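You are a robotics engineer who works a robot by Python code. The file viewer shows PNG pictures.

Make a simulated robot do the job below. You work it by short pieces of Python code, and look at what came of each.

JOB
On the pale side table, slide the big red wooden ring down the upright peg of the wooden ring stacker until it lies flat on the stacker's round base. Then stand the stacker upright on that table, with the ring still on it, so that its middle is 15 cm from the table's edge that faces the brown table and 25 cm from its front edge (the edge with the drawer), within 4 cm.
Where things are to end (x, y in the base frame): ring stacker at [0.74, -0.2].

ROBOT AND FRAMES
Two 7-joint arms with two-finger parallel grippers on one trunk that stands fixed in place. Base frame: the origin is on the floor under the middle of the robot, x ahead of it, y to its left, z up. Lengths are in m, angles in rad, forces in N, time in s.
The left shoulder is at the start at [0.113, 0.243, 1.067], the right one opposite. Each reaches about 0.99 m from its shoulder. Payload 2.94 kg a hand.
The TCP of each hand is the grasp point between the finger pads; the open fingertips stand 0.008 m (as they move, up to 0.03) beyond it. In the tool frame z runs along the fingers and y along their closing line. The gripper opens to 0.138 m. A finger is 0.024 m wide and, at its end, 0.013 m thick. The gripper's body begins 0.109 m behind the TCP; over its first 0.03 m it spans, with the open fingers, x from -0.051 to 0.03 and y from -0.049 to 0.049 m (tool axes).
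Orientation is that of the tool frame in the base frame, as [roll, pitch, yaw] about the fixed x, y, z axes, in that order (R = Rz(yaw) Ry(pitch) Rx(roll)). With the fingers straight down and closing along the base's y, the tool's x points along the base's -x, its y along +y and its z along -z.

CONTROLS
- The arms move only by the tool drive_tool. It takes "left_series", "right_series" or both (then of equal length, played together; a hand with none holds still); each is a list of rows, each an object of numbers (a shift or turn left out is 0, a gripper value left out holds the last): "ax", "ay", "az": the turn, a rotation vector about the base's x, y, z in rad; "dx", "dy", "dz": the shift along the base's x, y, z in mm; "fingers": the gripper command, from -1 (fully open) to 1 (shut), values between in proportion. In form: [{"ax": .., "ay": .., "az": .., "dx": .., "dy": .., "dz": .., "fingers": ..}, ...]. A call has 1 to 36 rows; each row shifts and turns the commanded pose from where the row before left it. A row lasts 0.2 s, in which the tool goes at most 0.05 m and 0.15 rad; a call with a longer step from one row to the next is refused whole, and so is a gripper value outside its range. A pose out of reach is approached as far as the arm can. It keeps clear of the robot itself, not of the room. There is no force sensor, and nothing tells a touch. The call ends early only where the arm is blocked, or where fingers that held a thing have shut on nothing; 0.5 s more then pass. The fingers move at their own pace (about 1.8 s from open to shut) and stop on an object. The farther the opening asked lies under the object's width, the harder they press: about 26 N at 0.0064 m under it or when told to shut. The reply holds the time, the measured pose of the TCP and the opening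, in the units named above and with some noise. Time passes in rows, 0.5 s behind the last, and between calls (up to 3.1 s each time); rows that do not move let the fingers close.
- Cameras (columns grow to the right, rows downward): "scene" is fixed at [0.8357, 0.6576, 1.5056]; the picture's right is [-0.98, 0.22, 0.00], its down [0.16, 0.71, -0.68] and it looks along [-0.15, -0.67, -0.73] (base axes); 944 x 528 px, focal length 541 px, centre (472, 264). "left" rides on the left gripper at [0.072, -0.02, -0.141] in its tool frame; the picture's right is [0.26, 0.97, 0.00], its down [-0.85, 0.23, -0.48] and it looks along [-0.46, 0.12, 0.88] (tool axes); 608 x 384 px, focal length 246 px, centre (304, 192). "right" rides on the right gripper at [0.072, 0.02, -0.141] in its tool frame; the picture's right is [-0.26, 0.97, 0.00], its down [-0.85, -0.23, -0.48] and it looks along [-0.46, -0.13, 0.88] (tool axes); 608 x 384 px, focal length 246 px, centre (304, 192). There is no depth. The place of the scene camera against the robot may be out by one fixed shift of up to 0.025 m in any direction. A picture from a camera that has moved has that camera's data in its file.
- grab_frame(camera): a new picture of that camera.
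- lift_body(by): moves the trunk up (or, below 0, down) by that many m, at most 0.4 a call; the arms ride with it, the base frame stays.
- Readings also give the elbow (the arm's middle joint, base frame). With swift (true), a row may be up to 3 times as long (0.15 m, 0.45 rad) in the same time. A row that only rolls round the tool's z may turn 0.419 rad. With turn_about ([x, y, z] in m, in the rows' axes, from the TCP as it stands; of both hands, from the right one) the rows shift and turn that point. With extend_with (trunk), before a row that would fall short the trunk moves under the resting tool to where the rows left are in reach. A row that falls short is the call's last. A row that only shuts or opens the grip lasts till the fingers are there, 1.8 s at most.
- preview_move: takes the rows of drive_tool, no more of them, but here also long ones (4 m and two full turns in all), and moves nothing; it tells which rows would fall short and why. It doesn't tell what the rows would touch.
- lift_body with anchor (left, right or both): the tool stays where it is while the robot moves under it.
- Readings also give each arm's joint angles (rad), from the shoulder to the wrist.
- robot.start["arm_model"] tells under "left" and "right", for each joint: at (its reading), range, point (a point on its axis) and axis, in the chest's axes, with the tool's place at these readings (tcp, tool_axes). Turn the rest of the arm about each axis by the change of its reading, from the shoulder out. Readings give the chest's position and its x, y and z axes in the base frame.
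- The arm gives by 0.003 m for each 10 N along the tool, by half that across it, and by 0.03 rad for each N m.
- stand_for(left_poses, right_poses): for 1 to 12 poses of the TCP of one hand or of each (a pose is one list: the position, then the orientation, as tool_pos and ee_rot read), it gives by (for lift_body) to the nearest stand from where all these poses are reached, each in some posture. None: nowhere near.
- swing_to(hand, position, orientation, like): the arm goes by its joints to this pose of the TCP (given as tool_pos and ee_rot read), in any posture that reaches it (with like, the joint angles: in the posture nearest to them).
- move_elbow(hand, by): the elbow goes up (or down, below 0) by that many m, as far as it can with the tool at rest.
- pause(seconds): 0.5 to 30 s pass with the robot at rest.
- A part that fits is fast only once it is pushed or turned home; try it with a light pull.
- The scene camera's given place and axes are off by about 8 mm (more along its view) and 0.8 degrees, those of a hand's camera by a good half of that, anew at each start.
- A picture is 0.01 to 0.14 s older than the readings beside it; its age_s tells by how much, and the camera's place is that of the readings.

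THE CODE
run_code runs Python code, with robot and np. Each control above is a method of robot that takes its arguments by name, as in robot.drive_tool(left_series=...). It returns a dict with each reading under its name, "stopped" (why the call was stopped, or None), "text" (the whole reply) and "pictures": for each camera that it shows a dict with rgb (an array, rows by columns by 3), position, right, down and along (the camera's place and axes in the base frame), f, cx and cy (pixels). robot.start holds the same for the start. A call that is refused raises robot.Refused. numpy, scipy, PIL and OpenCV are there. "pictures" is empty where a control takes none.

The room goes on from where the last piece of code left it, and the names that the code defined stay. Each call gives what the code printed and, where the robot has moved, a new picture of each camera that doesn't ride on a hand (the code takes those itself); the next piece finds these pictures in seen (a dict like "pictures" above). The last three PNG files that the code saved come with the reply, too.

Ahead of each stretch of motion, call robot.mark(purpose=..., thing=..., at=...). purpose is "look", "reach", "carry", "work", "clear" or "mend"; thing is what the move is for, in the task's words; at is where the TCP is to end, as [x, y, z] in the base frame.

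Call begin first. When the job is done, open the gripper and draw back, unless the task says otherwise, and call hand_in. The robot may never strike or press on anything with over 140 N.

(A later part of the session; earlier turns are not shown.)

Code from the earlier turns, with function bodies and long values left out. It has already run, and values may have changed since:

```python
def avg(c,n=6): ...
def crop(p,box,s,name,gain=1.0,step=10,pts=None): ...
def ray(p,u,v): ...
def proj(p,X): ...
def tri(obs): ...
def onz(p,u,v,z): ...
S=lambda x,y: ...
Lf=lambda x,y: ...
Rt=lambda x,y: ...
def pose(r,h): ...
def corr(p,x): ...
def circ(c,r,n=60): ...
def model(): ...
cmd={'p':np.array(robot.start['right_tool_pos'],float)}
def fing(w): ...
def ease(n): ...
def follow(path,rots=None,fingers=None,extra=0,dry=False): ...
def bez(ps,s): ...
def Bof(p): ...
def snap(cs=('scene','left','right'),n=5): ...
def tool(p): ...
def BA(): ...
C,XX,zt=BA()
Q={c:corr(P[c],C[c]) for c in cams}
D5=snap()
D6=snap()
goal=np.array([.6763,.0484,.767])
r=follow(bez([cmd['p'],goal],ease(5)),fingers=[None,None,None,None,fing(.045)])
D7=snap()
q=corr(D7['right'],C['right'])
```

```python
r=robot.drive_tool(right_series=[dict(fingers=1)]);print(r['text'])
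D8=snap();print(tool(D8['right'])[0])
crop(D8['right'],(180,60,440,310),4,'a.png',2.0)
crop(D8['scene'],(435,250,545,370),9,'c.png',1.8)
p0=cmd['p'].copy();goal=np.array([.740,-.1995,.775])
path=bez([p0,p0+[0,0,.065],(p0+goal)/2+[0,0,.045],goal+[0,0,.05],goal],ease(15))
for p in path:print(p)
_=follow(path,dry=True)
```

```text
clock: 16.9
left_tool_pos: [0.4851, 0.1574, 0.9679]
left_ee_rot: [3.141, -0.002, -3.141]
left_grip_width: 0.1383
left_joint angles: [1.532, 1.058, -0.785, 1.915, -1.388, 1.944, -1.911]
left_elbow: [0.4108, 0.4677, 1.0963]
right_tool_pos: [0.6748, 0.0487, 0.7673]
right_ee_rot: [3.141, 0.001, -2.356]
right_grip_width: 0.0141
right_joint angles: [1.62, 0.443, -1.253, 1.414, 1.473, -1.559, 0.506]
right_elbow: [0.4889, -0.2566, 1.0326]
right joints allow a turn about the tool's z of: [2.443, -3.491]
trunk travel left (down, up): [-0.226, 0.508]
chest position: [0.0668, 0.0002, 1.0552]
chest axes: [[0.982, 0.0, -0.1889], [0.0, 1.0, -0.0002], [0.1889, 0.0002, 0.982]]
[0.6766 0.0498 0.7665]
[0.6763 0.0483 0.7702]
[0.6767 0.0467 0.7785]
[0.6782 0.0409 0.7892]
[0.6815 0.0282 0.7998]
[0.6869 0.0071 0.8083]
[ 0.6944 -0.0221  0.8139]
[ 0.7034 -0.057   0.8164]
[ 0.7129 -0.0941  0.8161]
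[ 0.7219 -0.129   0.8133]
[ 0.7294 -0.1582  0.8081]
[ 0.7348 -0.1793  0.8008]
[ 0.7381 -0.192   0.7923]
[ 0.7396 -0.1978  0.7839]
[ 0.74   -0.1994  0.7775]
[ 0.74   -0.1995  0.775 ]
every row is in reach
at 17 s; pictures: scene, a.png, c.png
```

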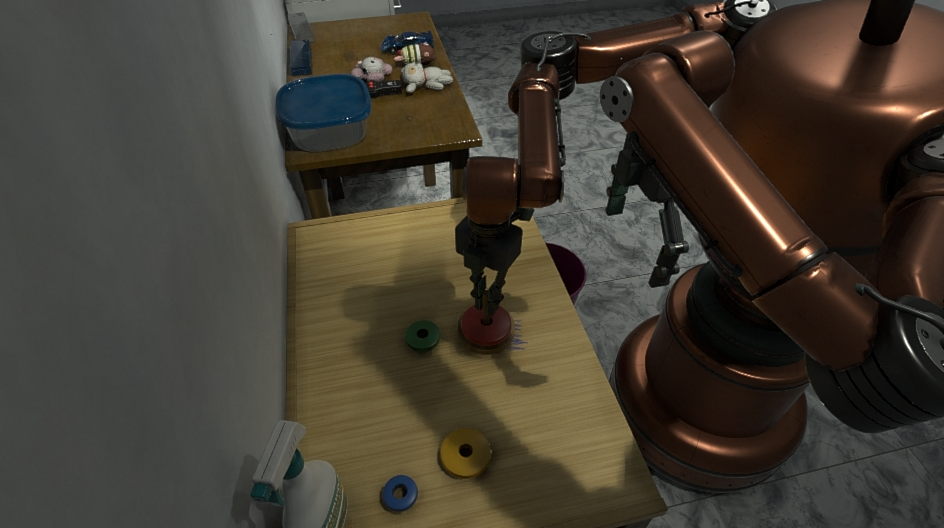

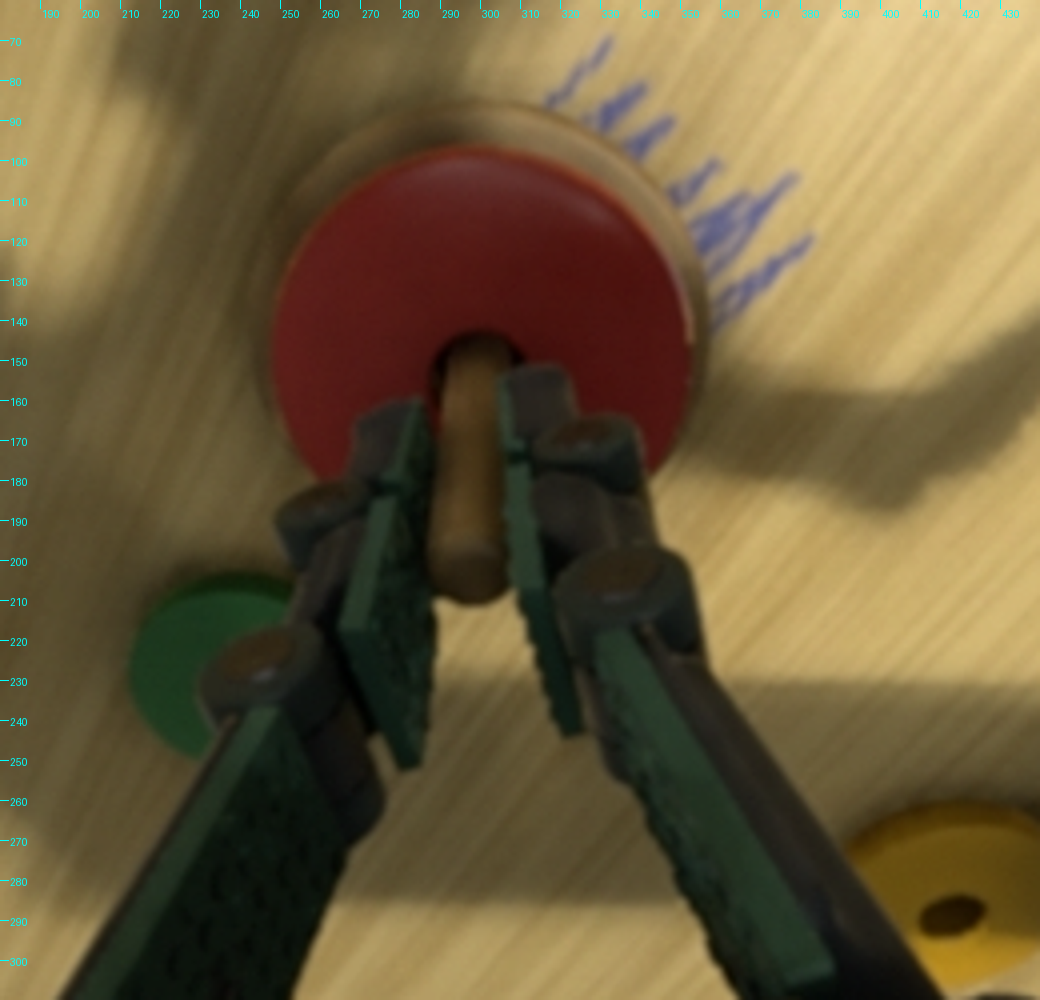

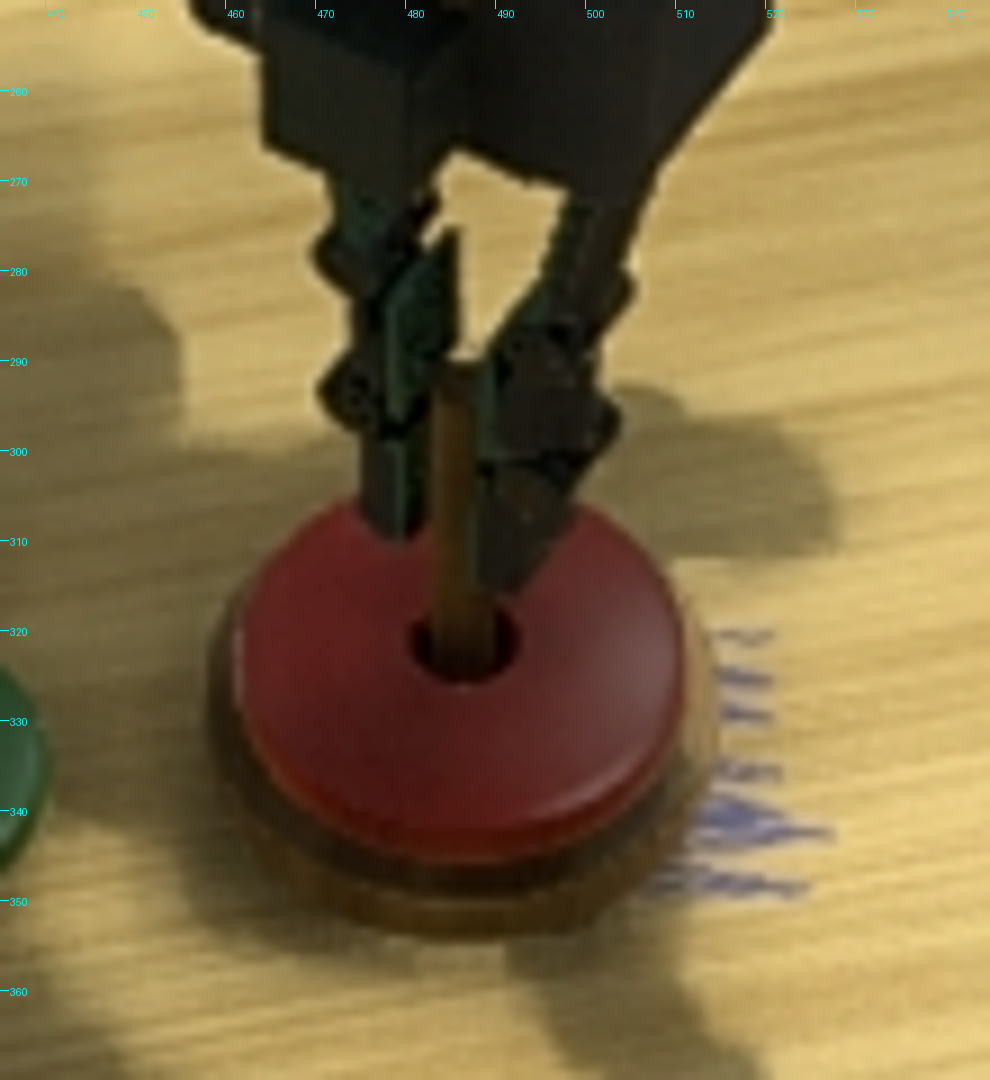

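```python
goal=np.array([.740,-.1995,.767])
path=bez([p0,p0+[0,0,.065],(p0+goal)/2+[0,0,.04],goal+[0,0,.06],goal+[0,0,.02],goal],ease(17))
robot.mark(purpose='carry',thing='wooden ring stacker',at=goal.tolist())
r=follow(path)
D9=snap();print(tool(D9['right'])[0])
crop(D9['right'],(180,60,440,310),4,'a.png',2.0)
crop(D9['scene'],(375,170,485,290),9,'c.png',1.6,pts=proj(Q['scene'],circ([.74,-.2,zt],.054)))
```

```text
stopped in row 9 (right hand): the held thing left the tool; the commanded pose is now the measured one cmd [ 0.74   -0.1995  0.767 ]
clock: 19.1
left_tool_pos: [0.4849, 0.1576, 0.968]
left_ee_rot: [3.141, 0.0, -3.141]
left_grip_width: 0.1383
left_joint angles: [1.532, 1.058, -0.784, 1.915, -1.388, 1.944, -1.911]
left_elbow: [0.4108, 0.4677, 1.0963]
right_tool_pos: [0.7146, -0.1101, 0.8117]
right_ee_rot: [3.138, 0.003, -2.355]
right_grip_width: 0.0001
right_joint angles: [1.58, 0.756, -1.18, 1.513, 1.536, -1.607, 0.293]
right_elbow: [0.4658, -0.3692, 1.0567]
right joints allow a turn about the tool's z of: [2.618, -3.142]
trunk travel left (down, up): [-0.226, 0.508]
chest position: [0.0667, 0.0003, 1.055]
chest axes: [[0.982, 0.0001, -0.1889], [-0.0001, 1.0, -0.0003], [0.1889, 0.0003, 0.982]]
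stopped in row 9 (right hand): the held thing left the tool; the commanded pose is now the measured one
[ 0.7148 -0.1108  0.811 ]
at 19 s; pictures: scene, a.png, c.png
```

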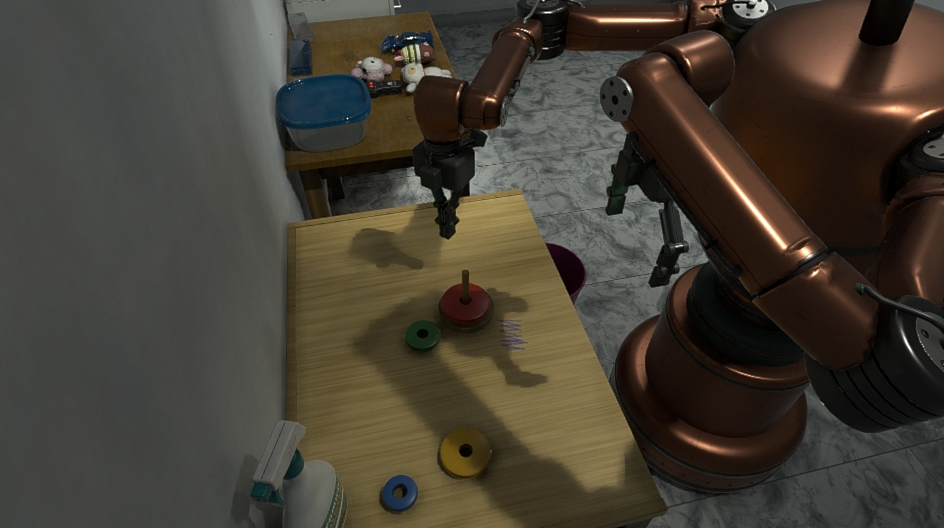

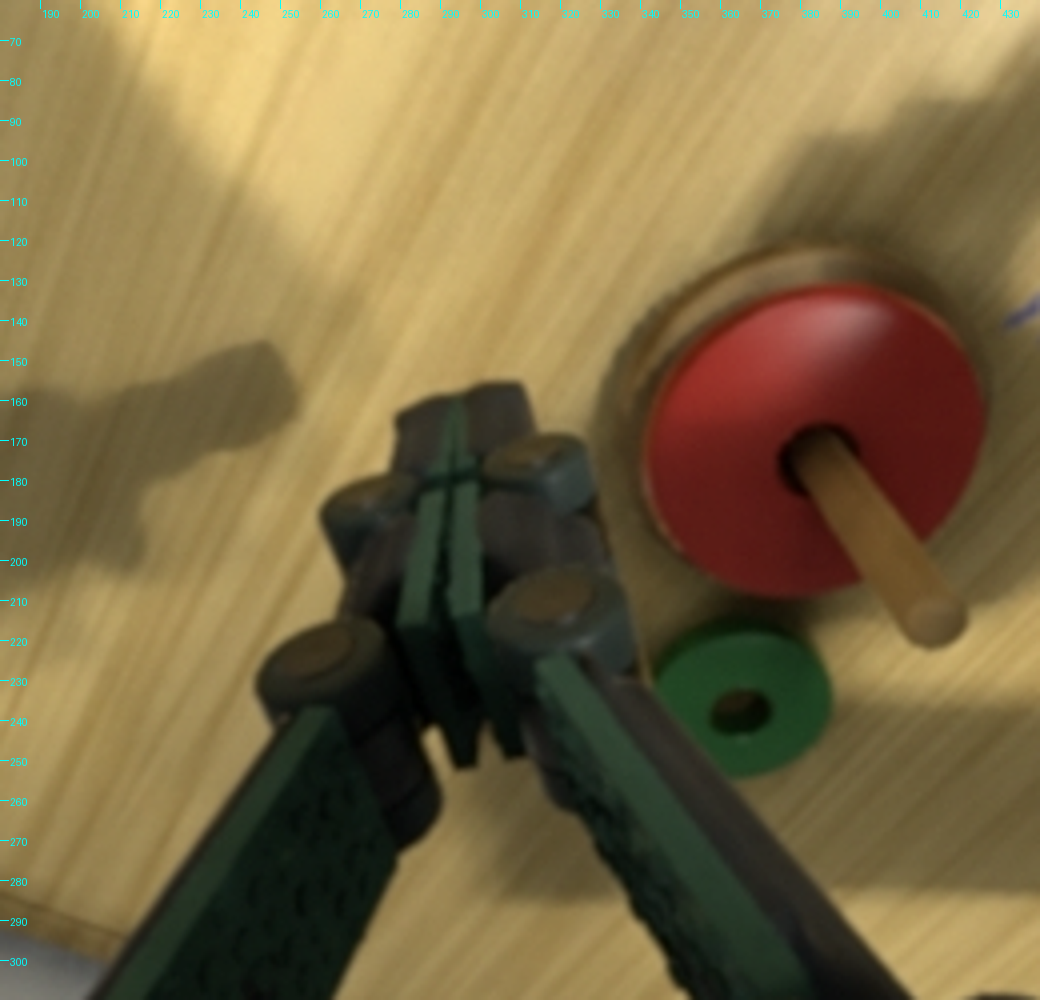

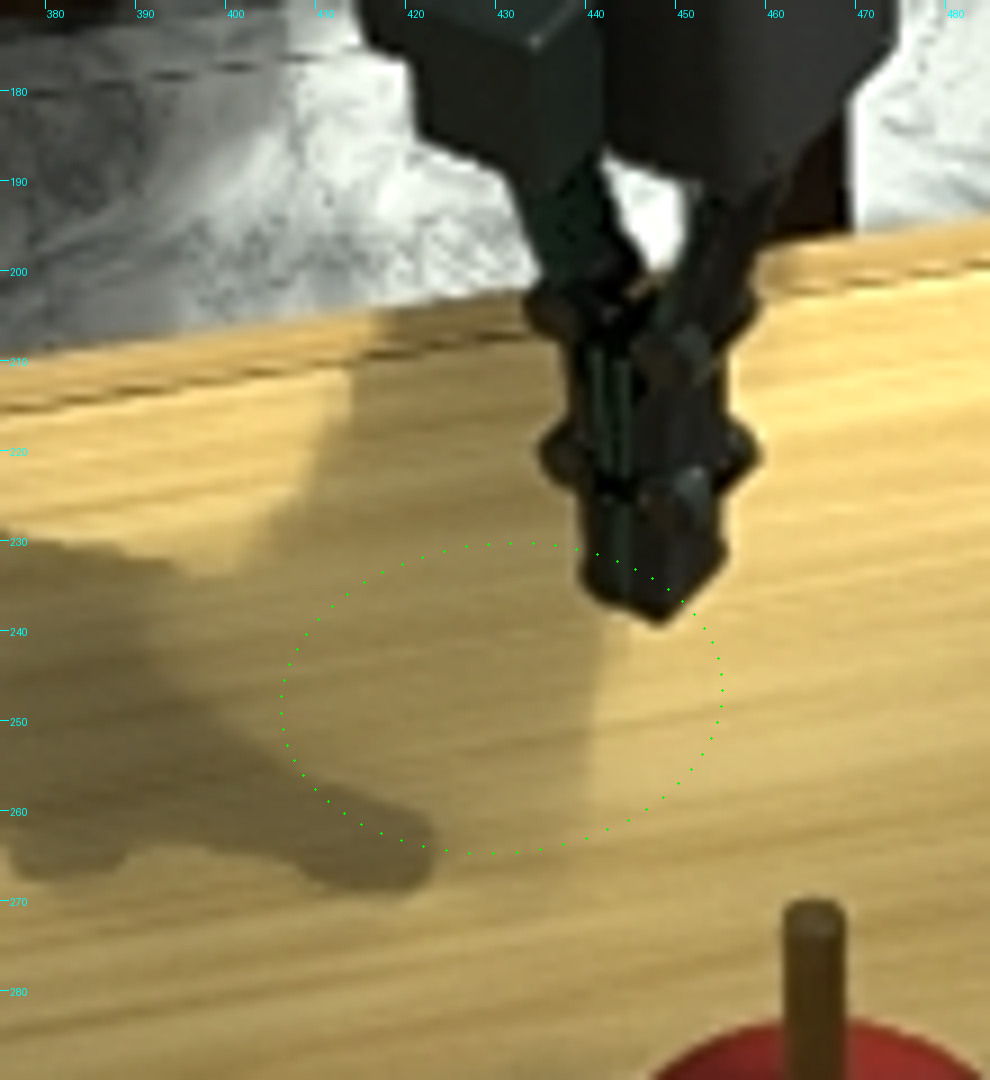

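```python
for p in path[:10]:print(p)
D9=snap();q=corr(D9['right'],C['right']);print(tool(D9['right'])[0])
top,e=tri([(Q['scene'],(375+815/9,170+922/9)),(q,(180+935/4,60+620/4))]);print(top,e)
c=np.r_[top[:2],0]
M=np.vstack([circ(c+[0,0,.6864],.053),circ(c+[0,0,.6707],.053),circ(c+[0,0,.7015],.0108,16),circ(top,.0065,12),circ(XX['green'],.0105,16)])
crop(D9['right'],(310,100,460,270),7,'a.png',2.0,pts=proj(q,M))
crop(D9['left'],(140,140,280,280),7,'b.png',2.0,pts=proj(Q['left'],M))
crop(D9['scene'],(400,255,510,360),10,'c.png',1.8,pts=proj(Q['scene'],M))
```

```text
[0.6763 0.0483 0.7702]
[0.6767 0.0467 0.7782]
[0.6783 0.0407 0.7884]
[0.6817 0.0275 0.7981]
[0.6873 0.0056 0.8058]
[ 0.695  -0.0244  0.8107]
[ 0.7041 -0.0598  0.8129]
[ 0.7136 -0.0967  0.8126]
[ 0.7223 -0.1307  0.8099]
[ 0.7295 -0.1585  0.8052]
[ 0.7148 -0.1108  0.811 ]
[ 0.7019 -0.0077  0.782 ] [array([-0.2, -0. ]), array([ 0.4, -0.3])]
at 19 s; pictures: a.png, b.png, c.png
```

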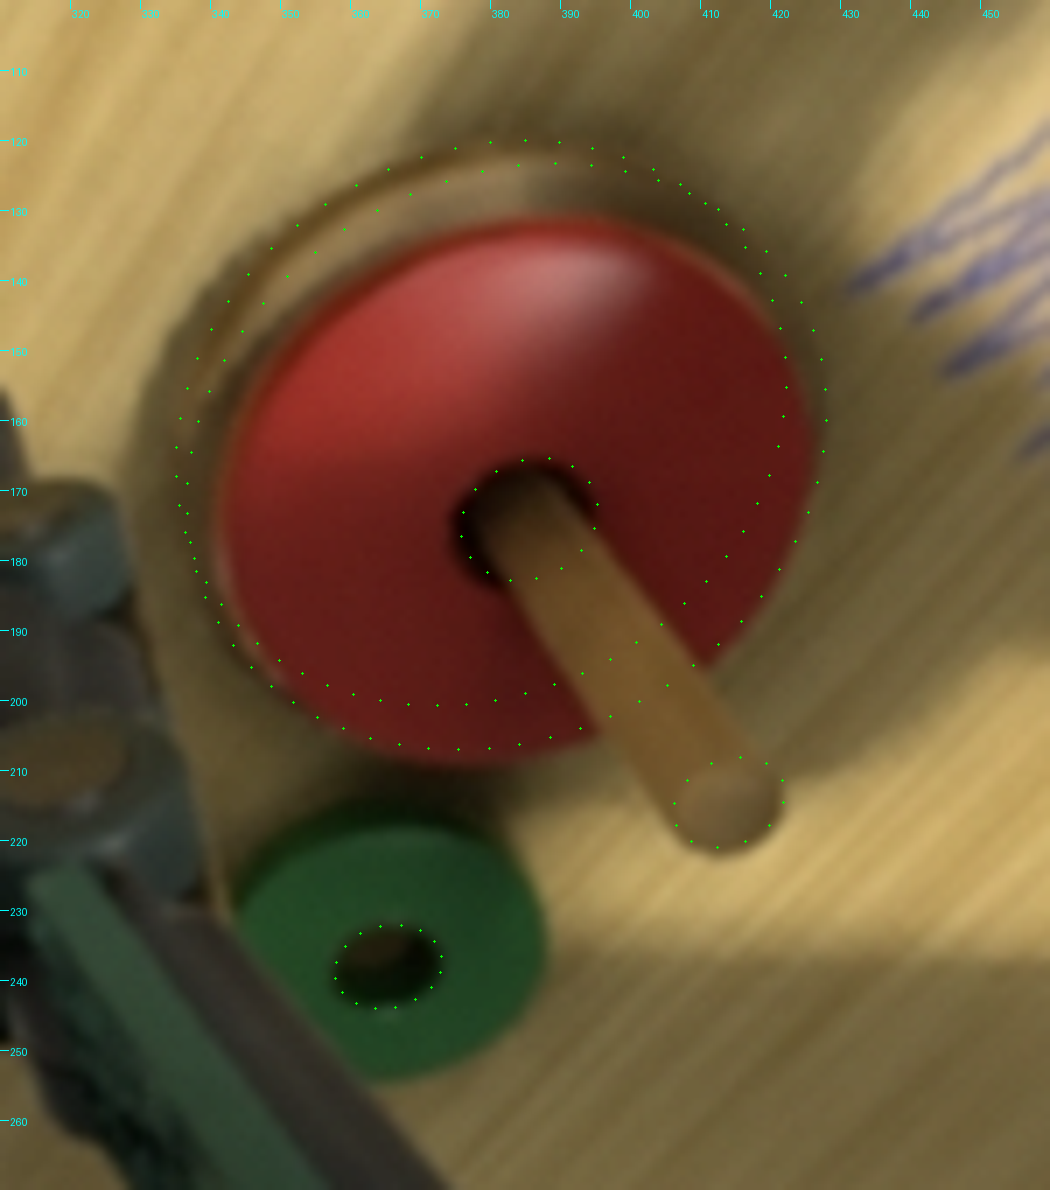

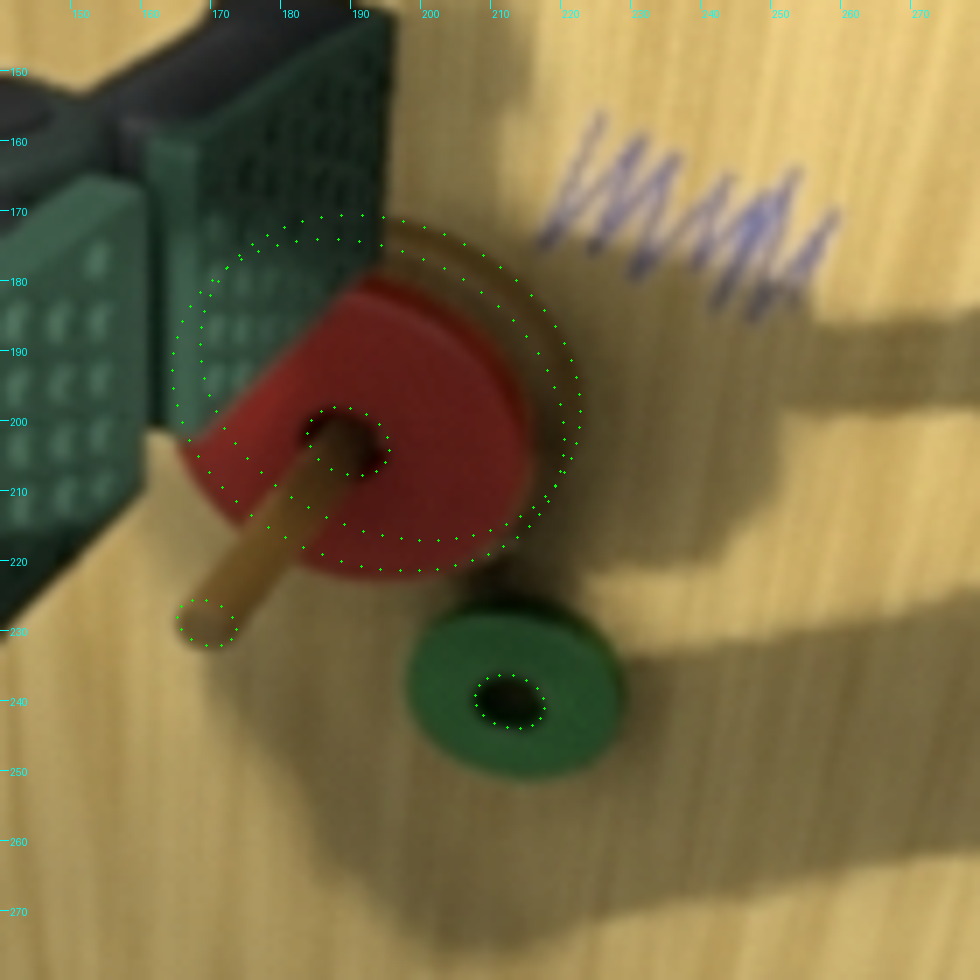

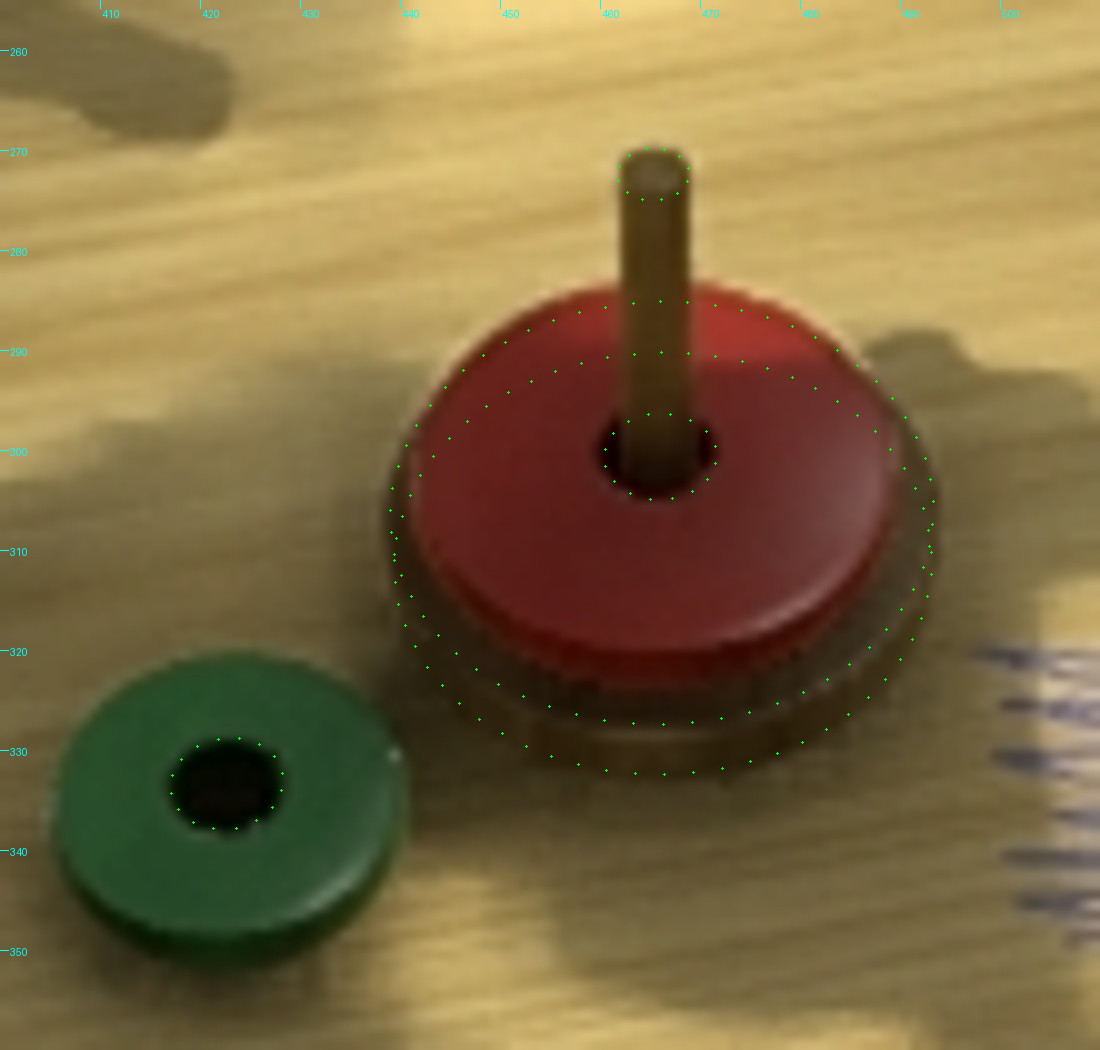

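```python
cmd['p']=np.array([.7147,-.1104,.8114])
goal=np.array([.7018,-.0074,.693])
path=bez([cmd['p'],[.675,-.06,.83],[*goal[:2],.82],[*goal[:2],.77],goal],ease(15))
Rt_=tool(D9['right'])[1]
for i,p in enumerate(path): print(round(.2*(i+1)+.3,1),p,Rt_.T@(top-p))
_=follow(path,dry=True)
robot.mark(purpose='mend',thing='wooden ring stacker',at=goal.tolist())
r=follow(path,fingers=[fing(.128)]*15)
D10=snap();q=corr(D10['right'],C['right']);print(tool(D10['right'])[0])
crop(D10['right'],(170,70,450,350),4,'a.png',2.0,pts=proj(q,M))
crop(D10['scene'],(400,240,520,360),9,'c.png',1.8,pts=proj(Q['scene'],M))
```

```text
0.5 [ 0.7127 -0.1078  0.8123] [-0.0631  0.0783  0.0307]
0.7 [ 0.7079 -0.1006  0.8146] [-0.0615  0.0697  0.033 ]
0.9 [ 0.7021 -0.0895  0.8172] [-0.0577  0.0578  0.0355]
1.1 [ 0.6972 -0.0757  0.8189] [-0.0514  0.0446  0.0372]
1.3 [ 0.6944 -0.0606  0.8185] [-0.0427  0.0319  0.0367]
1.5 [ 0.6938 -0.0457  0.8147] [-0.0326  0.021   0.0328]
1.7 [ 0.695  -0.0326  0.807 ] [-0.0225  0.0125  0.025 ]
1.9 [ 0.697  -0.0222  0.7951] [-0.0137  0.0067  0.0131]
2.1 [ 0.699  -0.0149  0.7795] [-0.0072  0.003  -0.0026]
2.3 [ 0.7005 -0.0106  0.7612] [-0.0031  0.0011 -0.0209]
2.5 [ 0.7013 -0.0084  0.7418] [-0.001   0.0002 -0.0402]
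2.7 [ 0.7017 -0.0076  0.7232] [-0.0002 -0.     -0.0588]
2.9 [ 0.7018 -0.0074  0.7076] [-0.0001 -0.     -0.0745]
3.1 [ 0.7018 -0.0074  0.6969] [-0.0001  0.     -0.0851]
3.3 [ 0.7018 -0.0074  0.693 ] [-0.0001  0.     -0.089 ]
every row is in reach
None cmd [ 0.7018 -0.0074  0.693 ]
clock: 22.6
left_tool_pos: [0.485, 0.1574, 0.968]
left_ee_rot: [3.141, 0.0, -3.141]
left_grip_width: 0.1383
left_joint angles: [1.534, 1.058, -0.784, 1.915, -1.386, 1.944, -1.911]
left_elbow: [0.4108, 0.4677, 1.0963]
right_tool_pos: [0.7013, -0.0064, 0.6935]
right_ee_rot: [3.141, -0.001, -2.358]
right_grip_width: 0.1278
right_joint angles: [1.503, 0.485, -1.288, 1.354, 1.395, -1.47, 0.382]
right_elbow: [0.4797, -0.2844, 0.9925]
right joints allow a turn about the tool's z of: [2.618, -3.316]
trunk travel left (down, up): [-0.226, 0.508]
chest position: [0.0669, 0.0002, 1.0547]
chest axes: [[0.9819, 0.0, -0.1894], [0.0, 1.0, -0.0002], [0.1894, 0.0002, 0.9819]]
[ 0.7014 -0.0073  0.694 ]
at 23 s; pictures: scene, a.png, c.png
```

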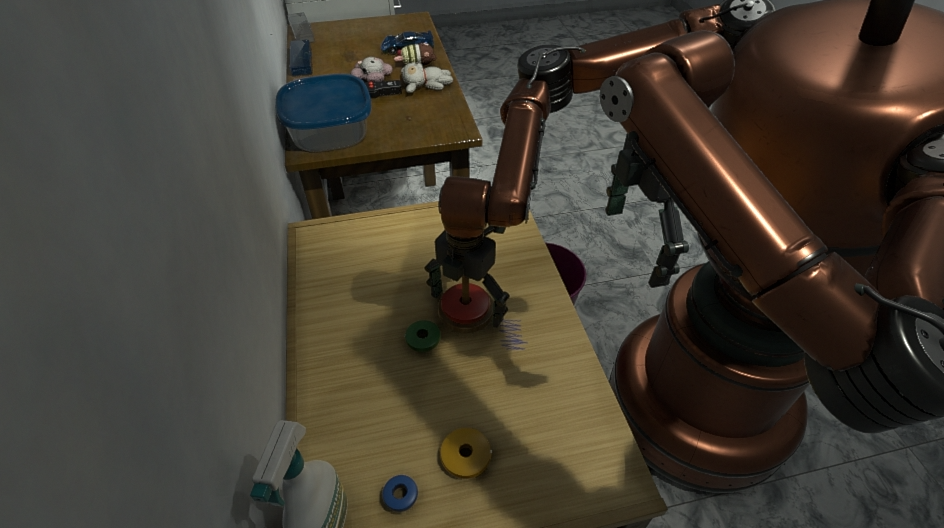

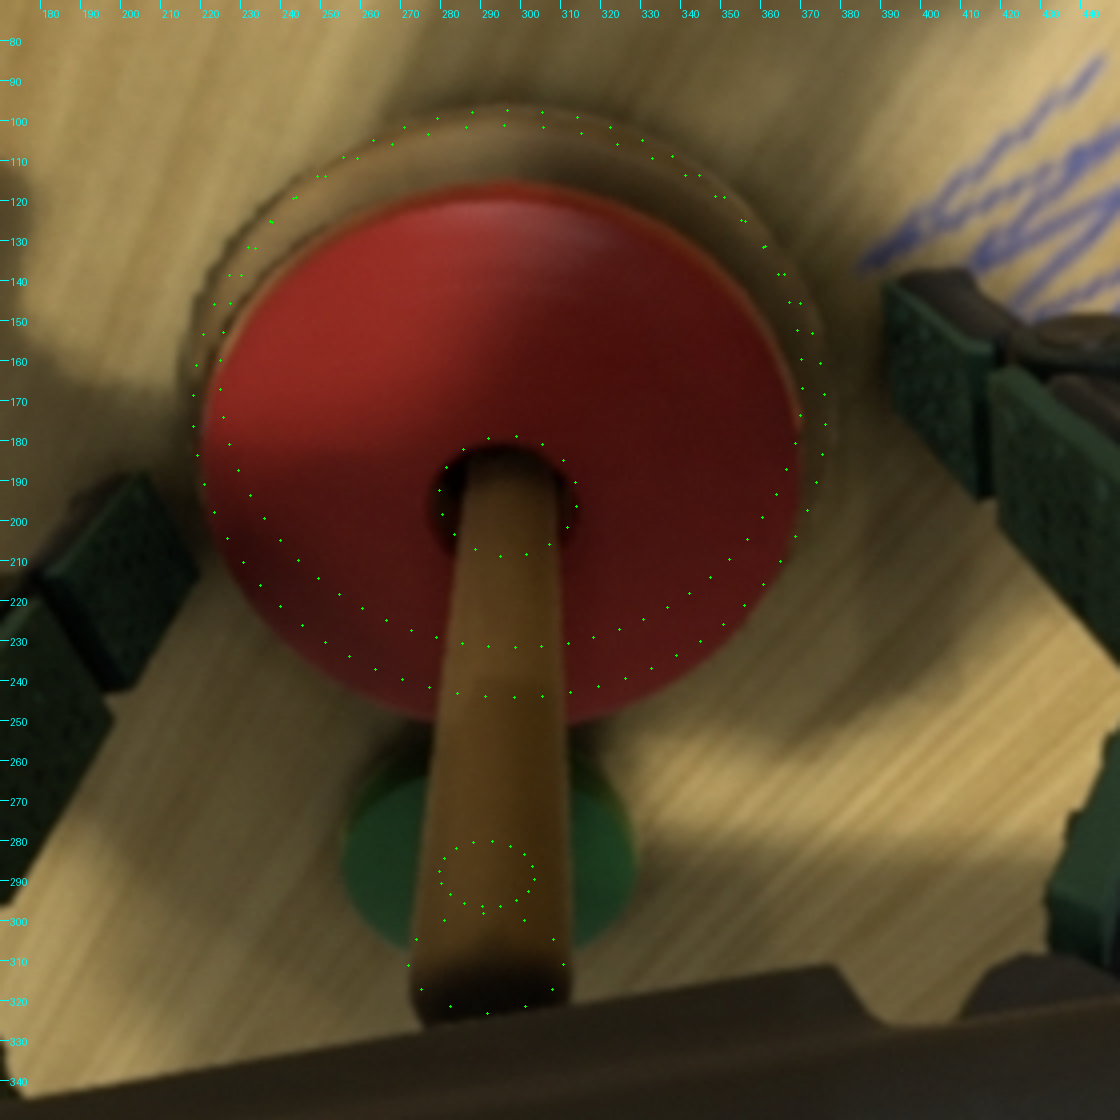

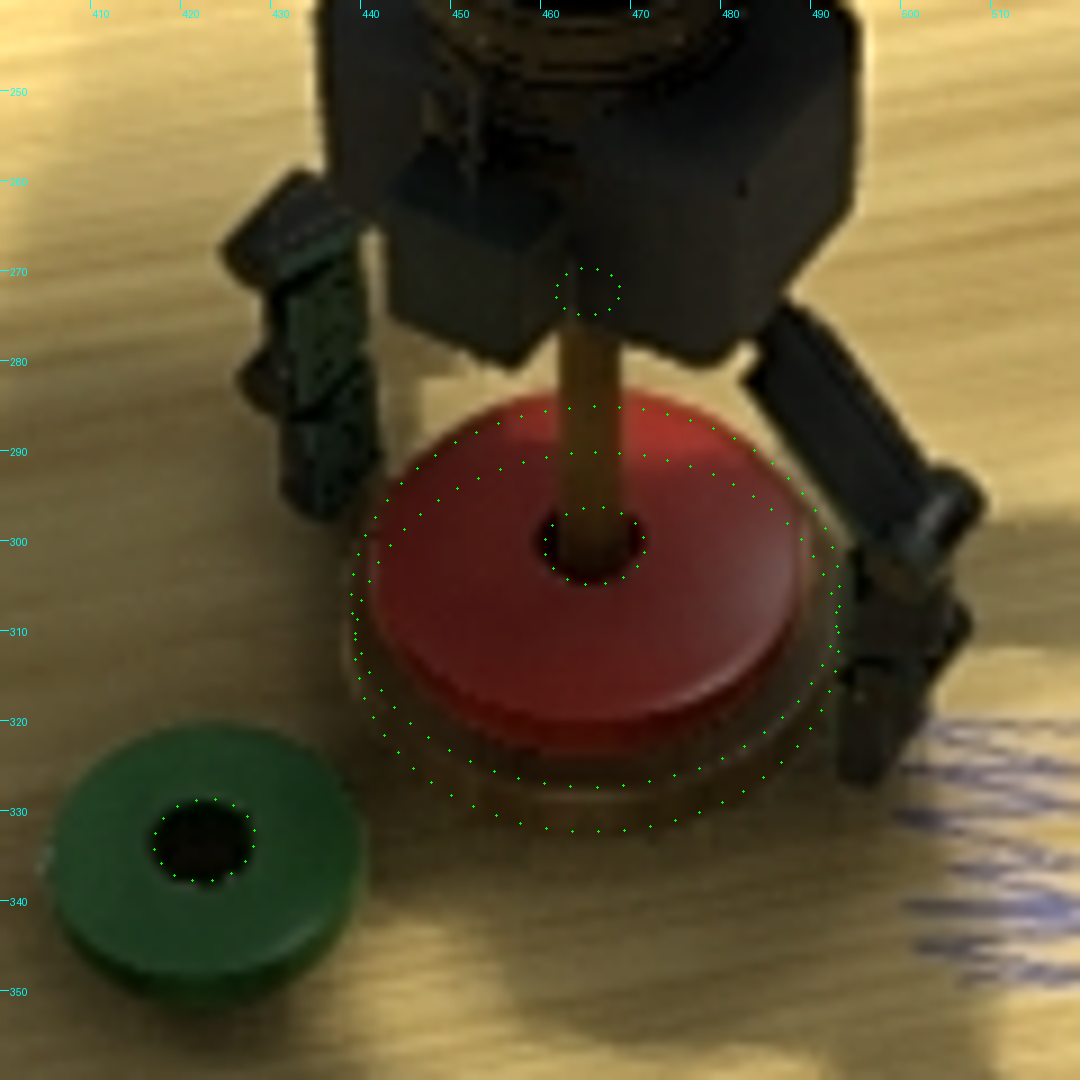

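```python
r=robot.drive_tool(right_series=[dict(fingers=fing(.097))]);print(r['right_grip_width'],r['right_tool_pos'],r['stopped'])
D11=snap();print(tool(D11['right'])[0])
crop(D11['right'],(170,70,450,350),4,'a.png',2.0)
if r['right_grip_width']>.101:
    robot.mark(purpose='carry',thing='wooden ring stacker',at=[.74,-.2,.693])
    r=follow(bez([cmd['p'],cmd['p']+[0,0,.012],cmd['p']+[.001,-.005,.015]],ease(4)))
    D12=snap();print(tool(D12['right'])[0])
    crop(D12['right'],(170,70,450,350),4,'b.png',2.0)
    crop(D12['scene'],(400,240,520,360),9,'c.png',1.8,pts=proj(Q['scene'],M))
```

```text
0.1101 [0.7009, -0.0074, 0.6922] None
[ 0.7021 -0.0086  0.6925]
None cmd [ 0.7028 -0.0124  0.708 ]
clock: 24.7
left_tool_pos: [0.4851, 0.1573, 0.968]
left_ee_rot: [3.141, -0.002, -3.141]
left_grip_width: 0.1383
left_joint angles: [1.534, 1.058, -0.784, 1.915, -1.386, 1.944, -1.911]
left_elbow: [0.4108, 0.4677, 1.0963]
right_tool_pos: [0.7022, -0.0106, 0.7084]
right_ee_rot: [3.135, 0.005, -2.357]
right_grip_width: 0.1101
right_joint angles: [1.511, 0.51, -1.271, 1.379, 1.407, -1.484, 0.382]
right_elbow: [0.4808, -0.2904, 0.9965]
right joints allow a turn about the tool's z of: [2.618, -3.316]
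trunk travel left (down, up): [-0.226, 0.508]
chest position: [0.0689, 0.0002, 1.0549]
chest axes: [[0.9819, 0.0, -0.1895], [0.0, 1.0, -0.0001], [0.1895, 0.0001, 0.9819]]
[ 0.7044 -0.0097  0.7081]
at 25 s; pictures: scene, a.png, b.png, c.png
```

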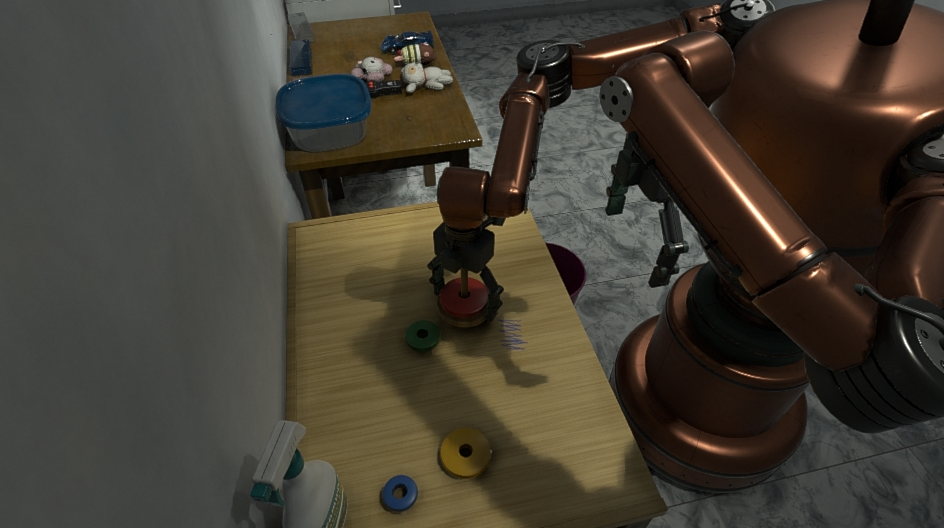

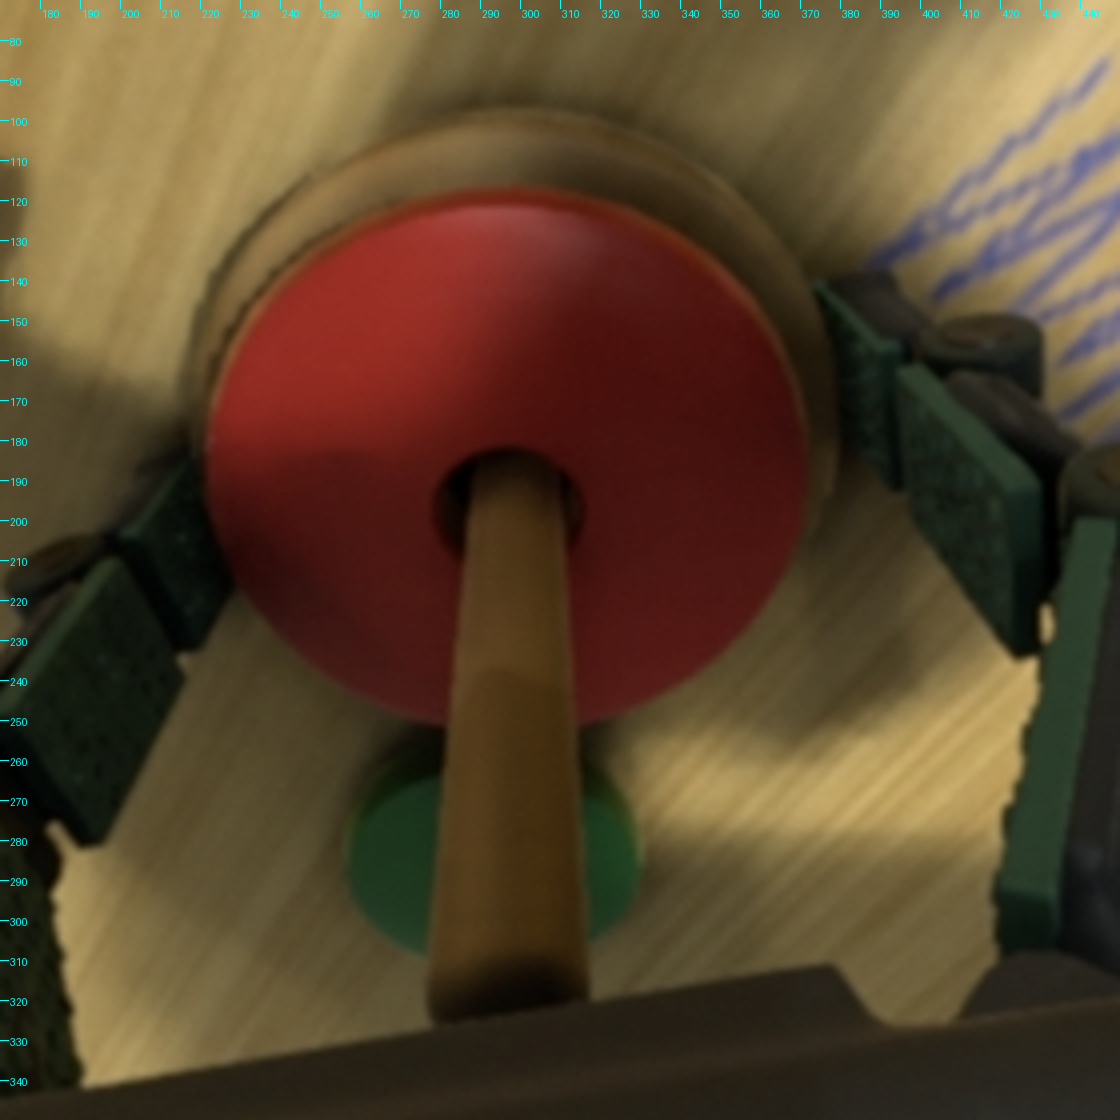

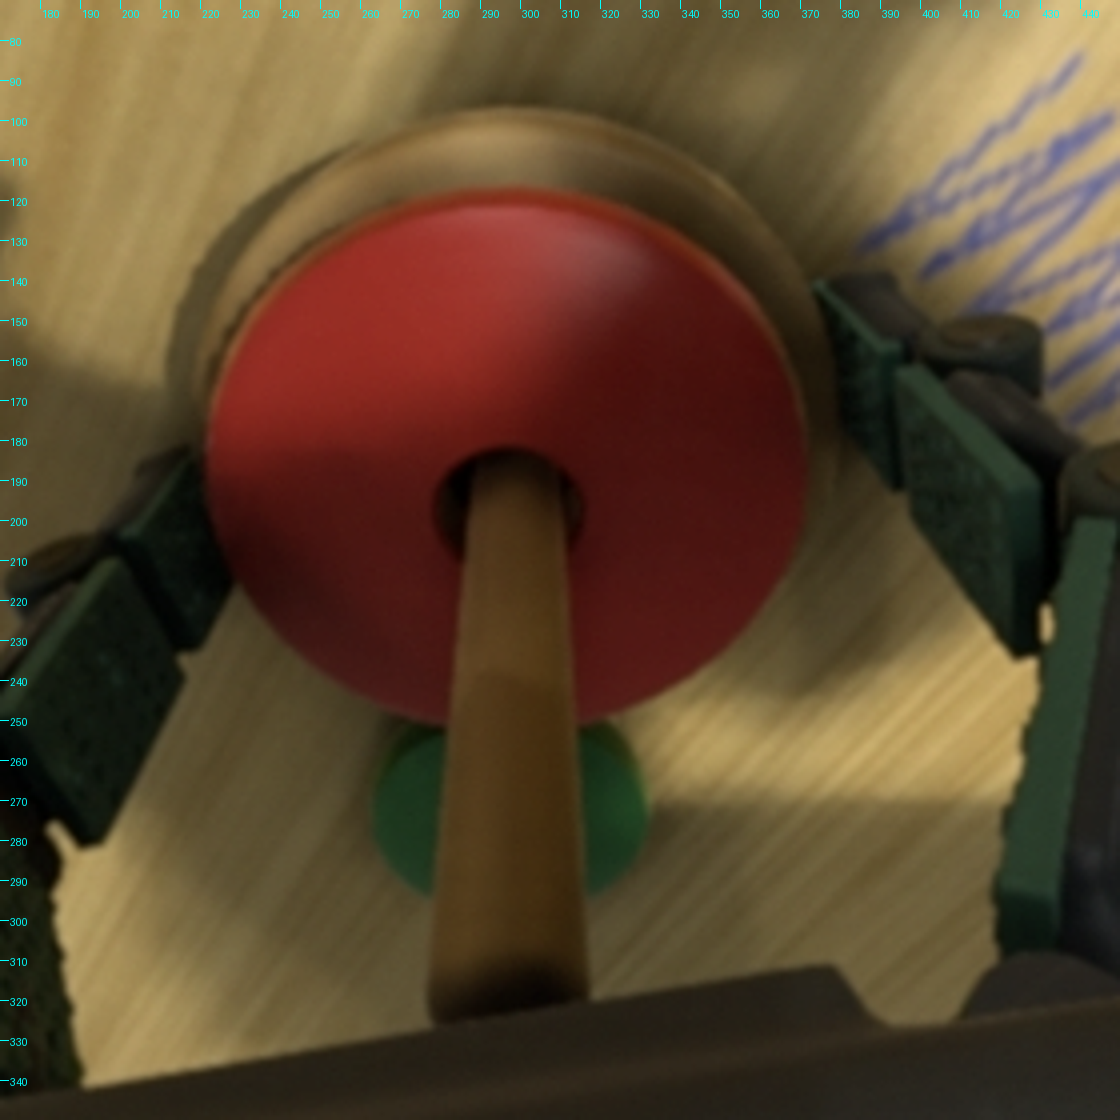

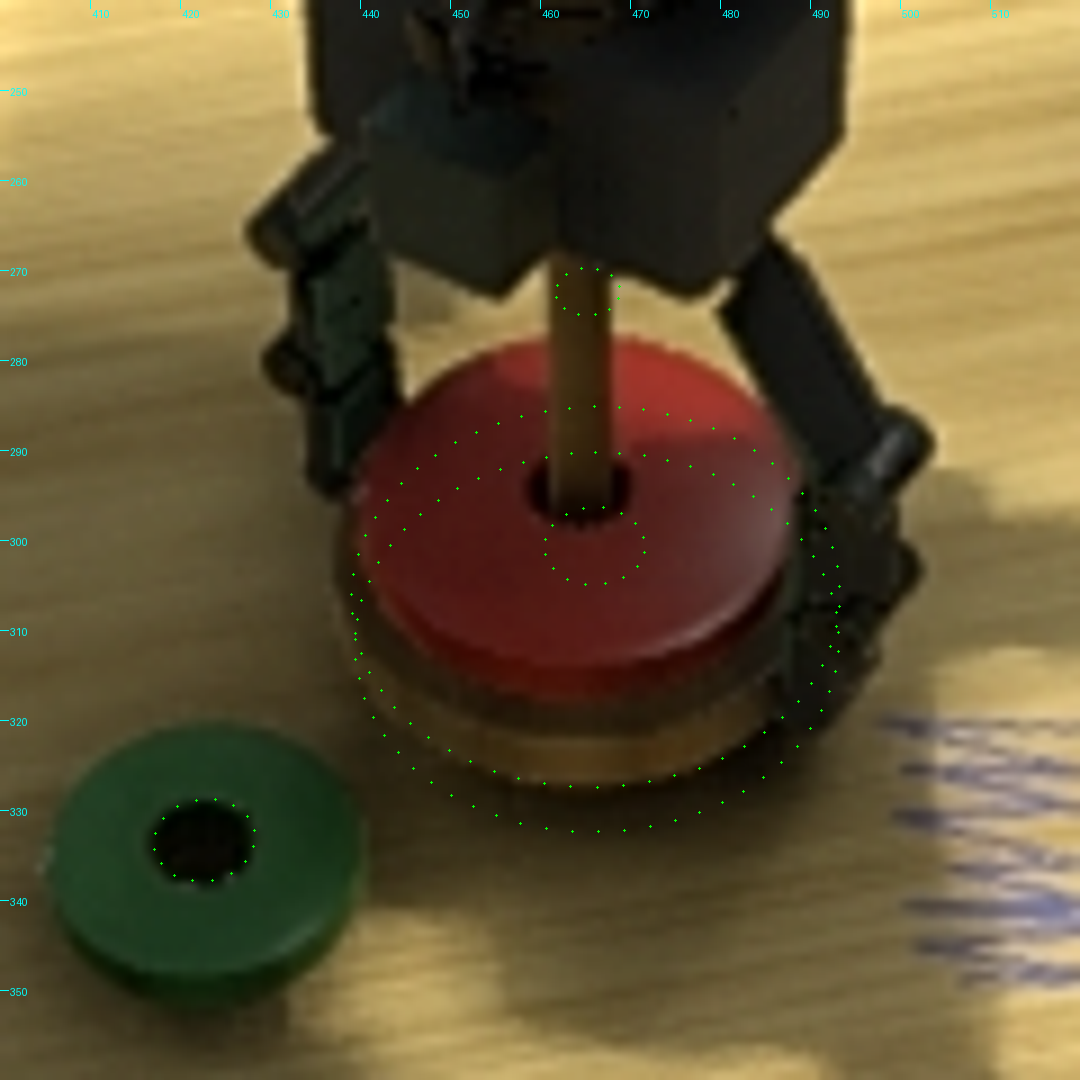

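```python
p0=cmd['p'].copy();goal=np.array([.740,-.1995,.693])
path=bez([p0,(p0+goal)/2+[0,0,.016],goal+[0,0,.024],goal+[0,0,.012],goal],ease(16))
robot.mark(purpose='carry',thing='wooden ring stacker',at=goal.tolist())
r=follow(path)
D13=snap();print(tool(D13['right'])[0])
crop(D13['right'],(170,70,450,350),4,'a.png',2.0)
crop(D13['scene'],(375,170,485,290),9,'c.png',1.6,pts=proj(Q['scene'],circ([.74,-.2,zt],.054)))
```

```text
None cmd [ 0.74   -0.1995  0.693 ]
clock: 28.1
left_tool_pos: [0.4851, 0.1572, 0.9679]
left_ee_rot: [3.141, -0.002, -3.141]
left_grip_width: 0.1383
left_joint angles: [1.534, 1.058, -0.784, 1.915, -1.386, 1.946, -1.911]
left_elbow: [0.4108, 0.4677, 1.0963]
right_tool_pos: [0.7413, -0.1989, 0.693]
right_ee_rot: [3.139, 0.0, -2.356]
right_grip_width: 0.1101
right_joint angles: [1.417, 0.796, -1.253, 1.386, 1.442, -1.433, 0.094]
right_elbow: [0.4475, -0.4008, 1.0034]
right joints allow a turn about the tool's z of: [2.967, -2.967]
trunk travel left (down, up): [-0.226, 0.508]
chest position: [0.069, 0.0001, 1.0549]
chest axes: [[0.9819, 0.0, -0.1896], [0.0, 1.0, 0.0], [0.1896, 0.0, 0.9819]]
[ 0.7405 -0.1987  0.6943]
at 28 s; pictures: scene, a.png, c.png
```

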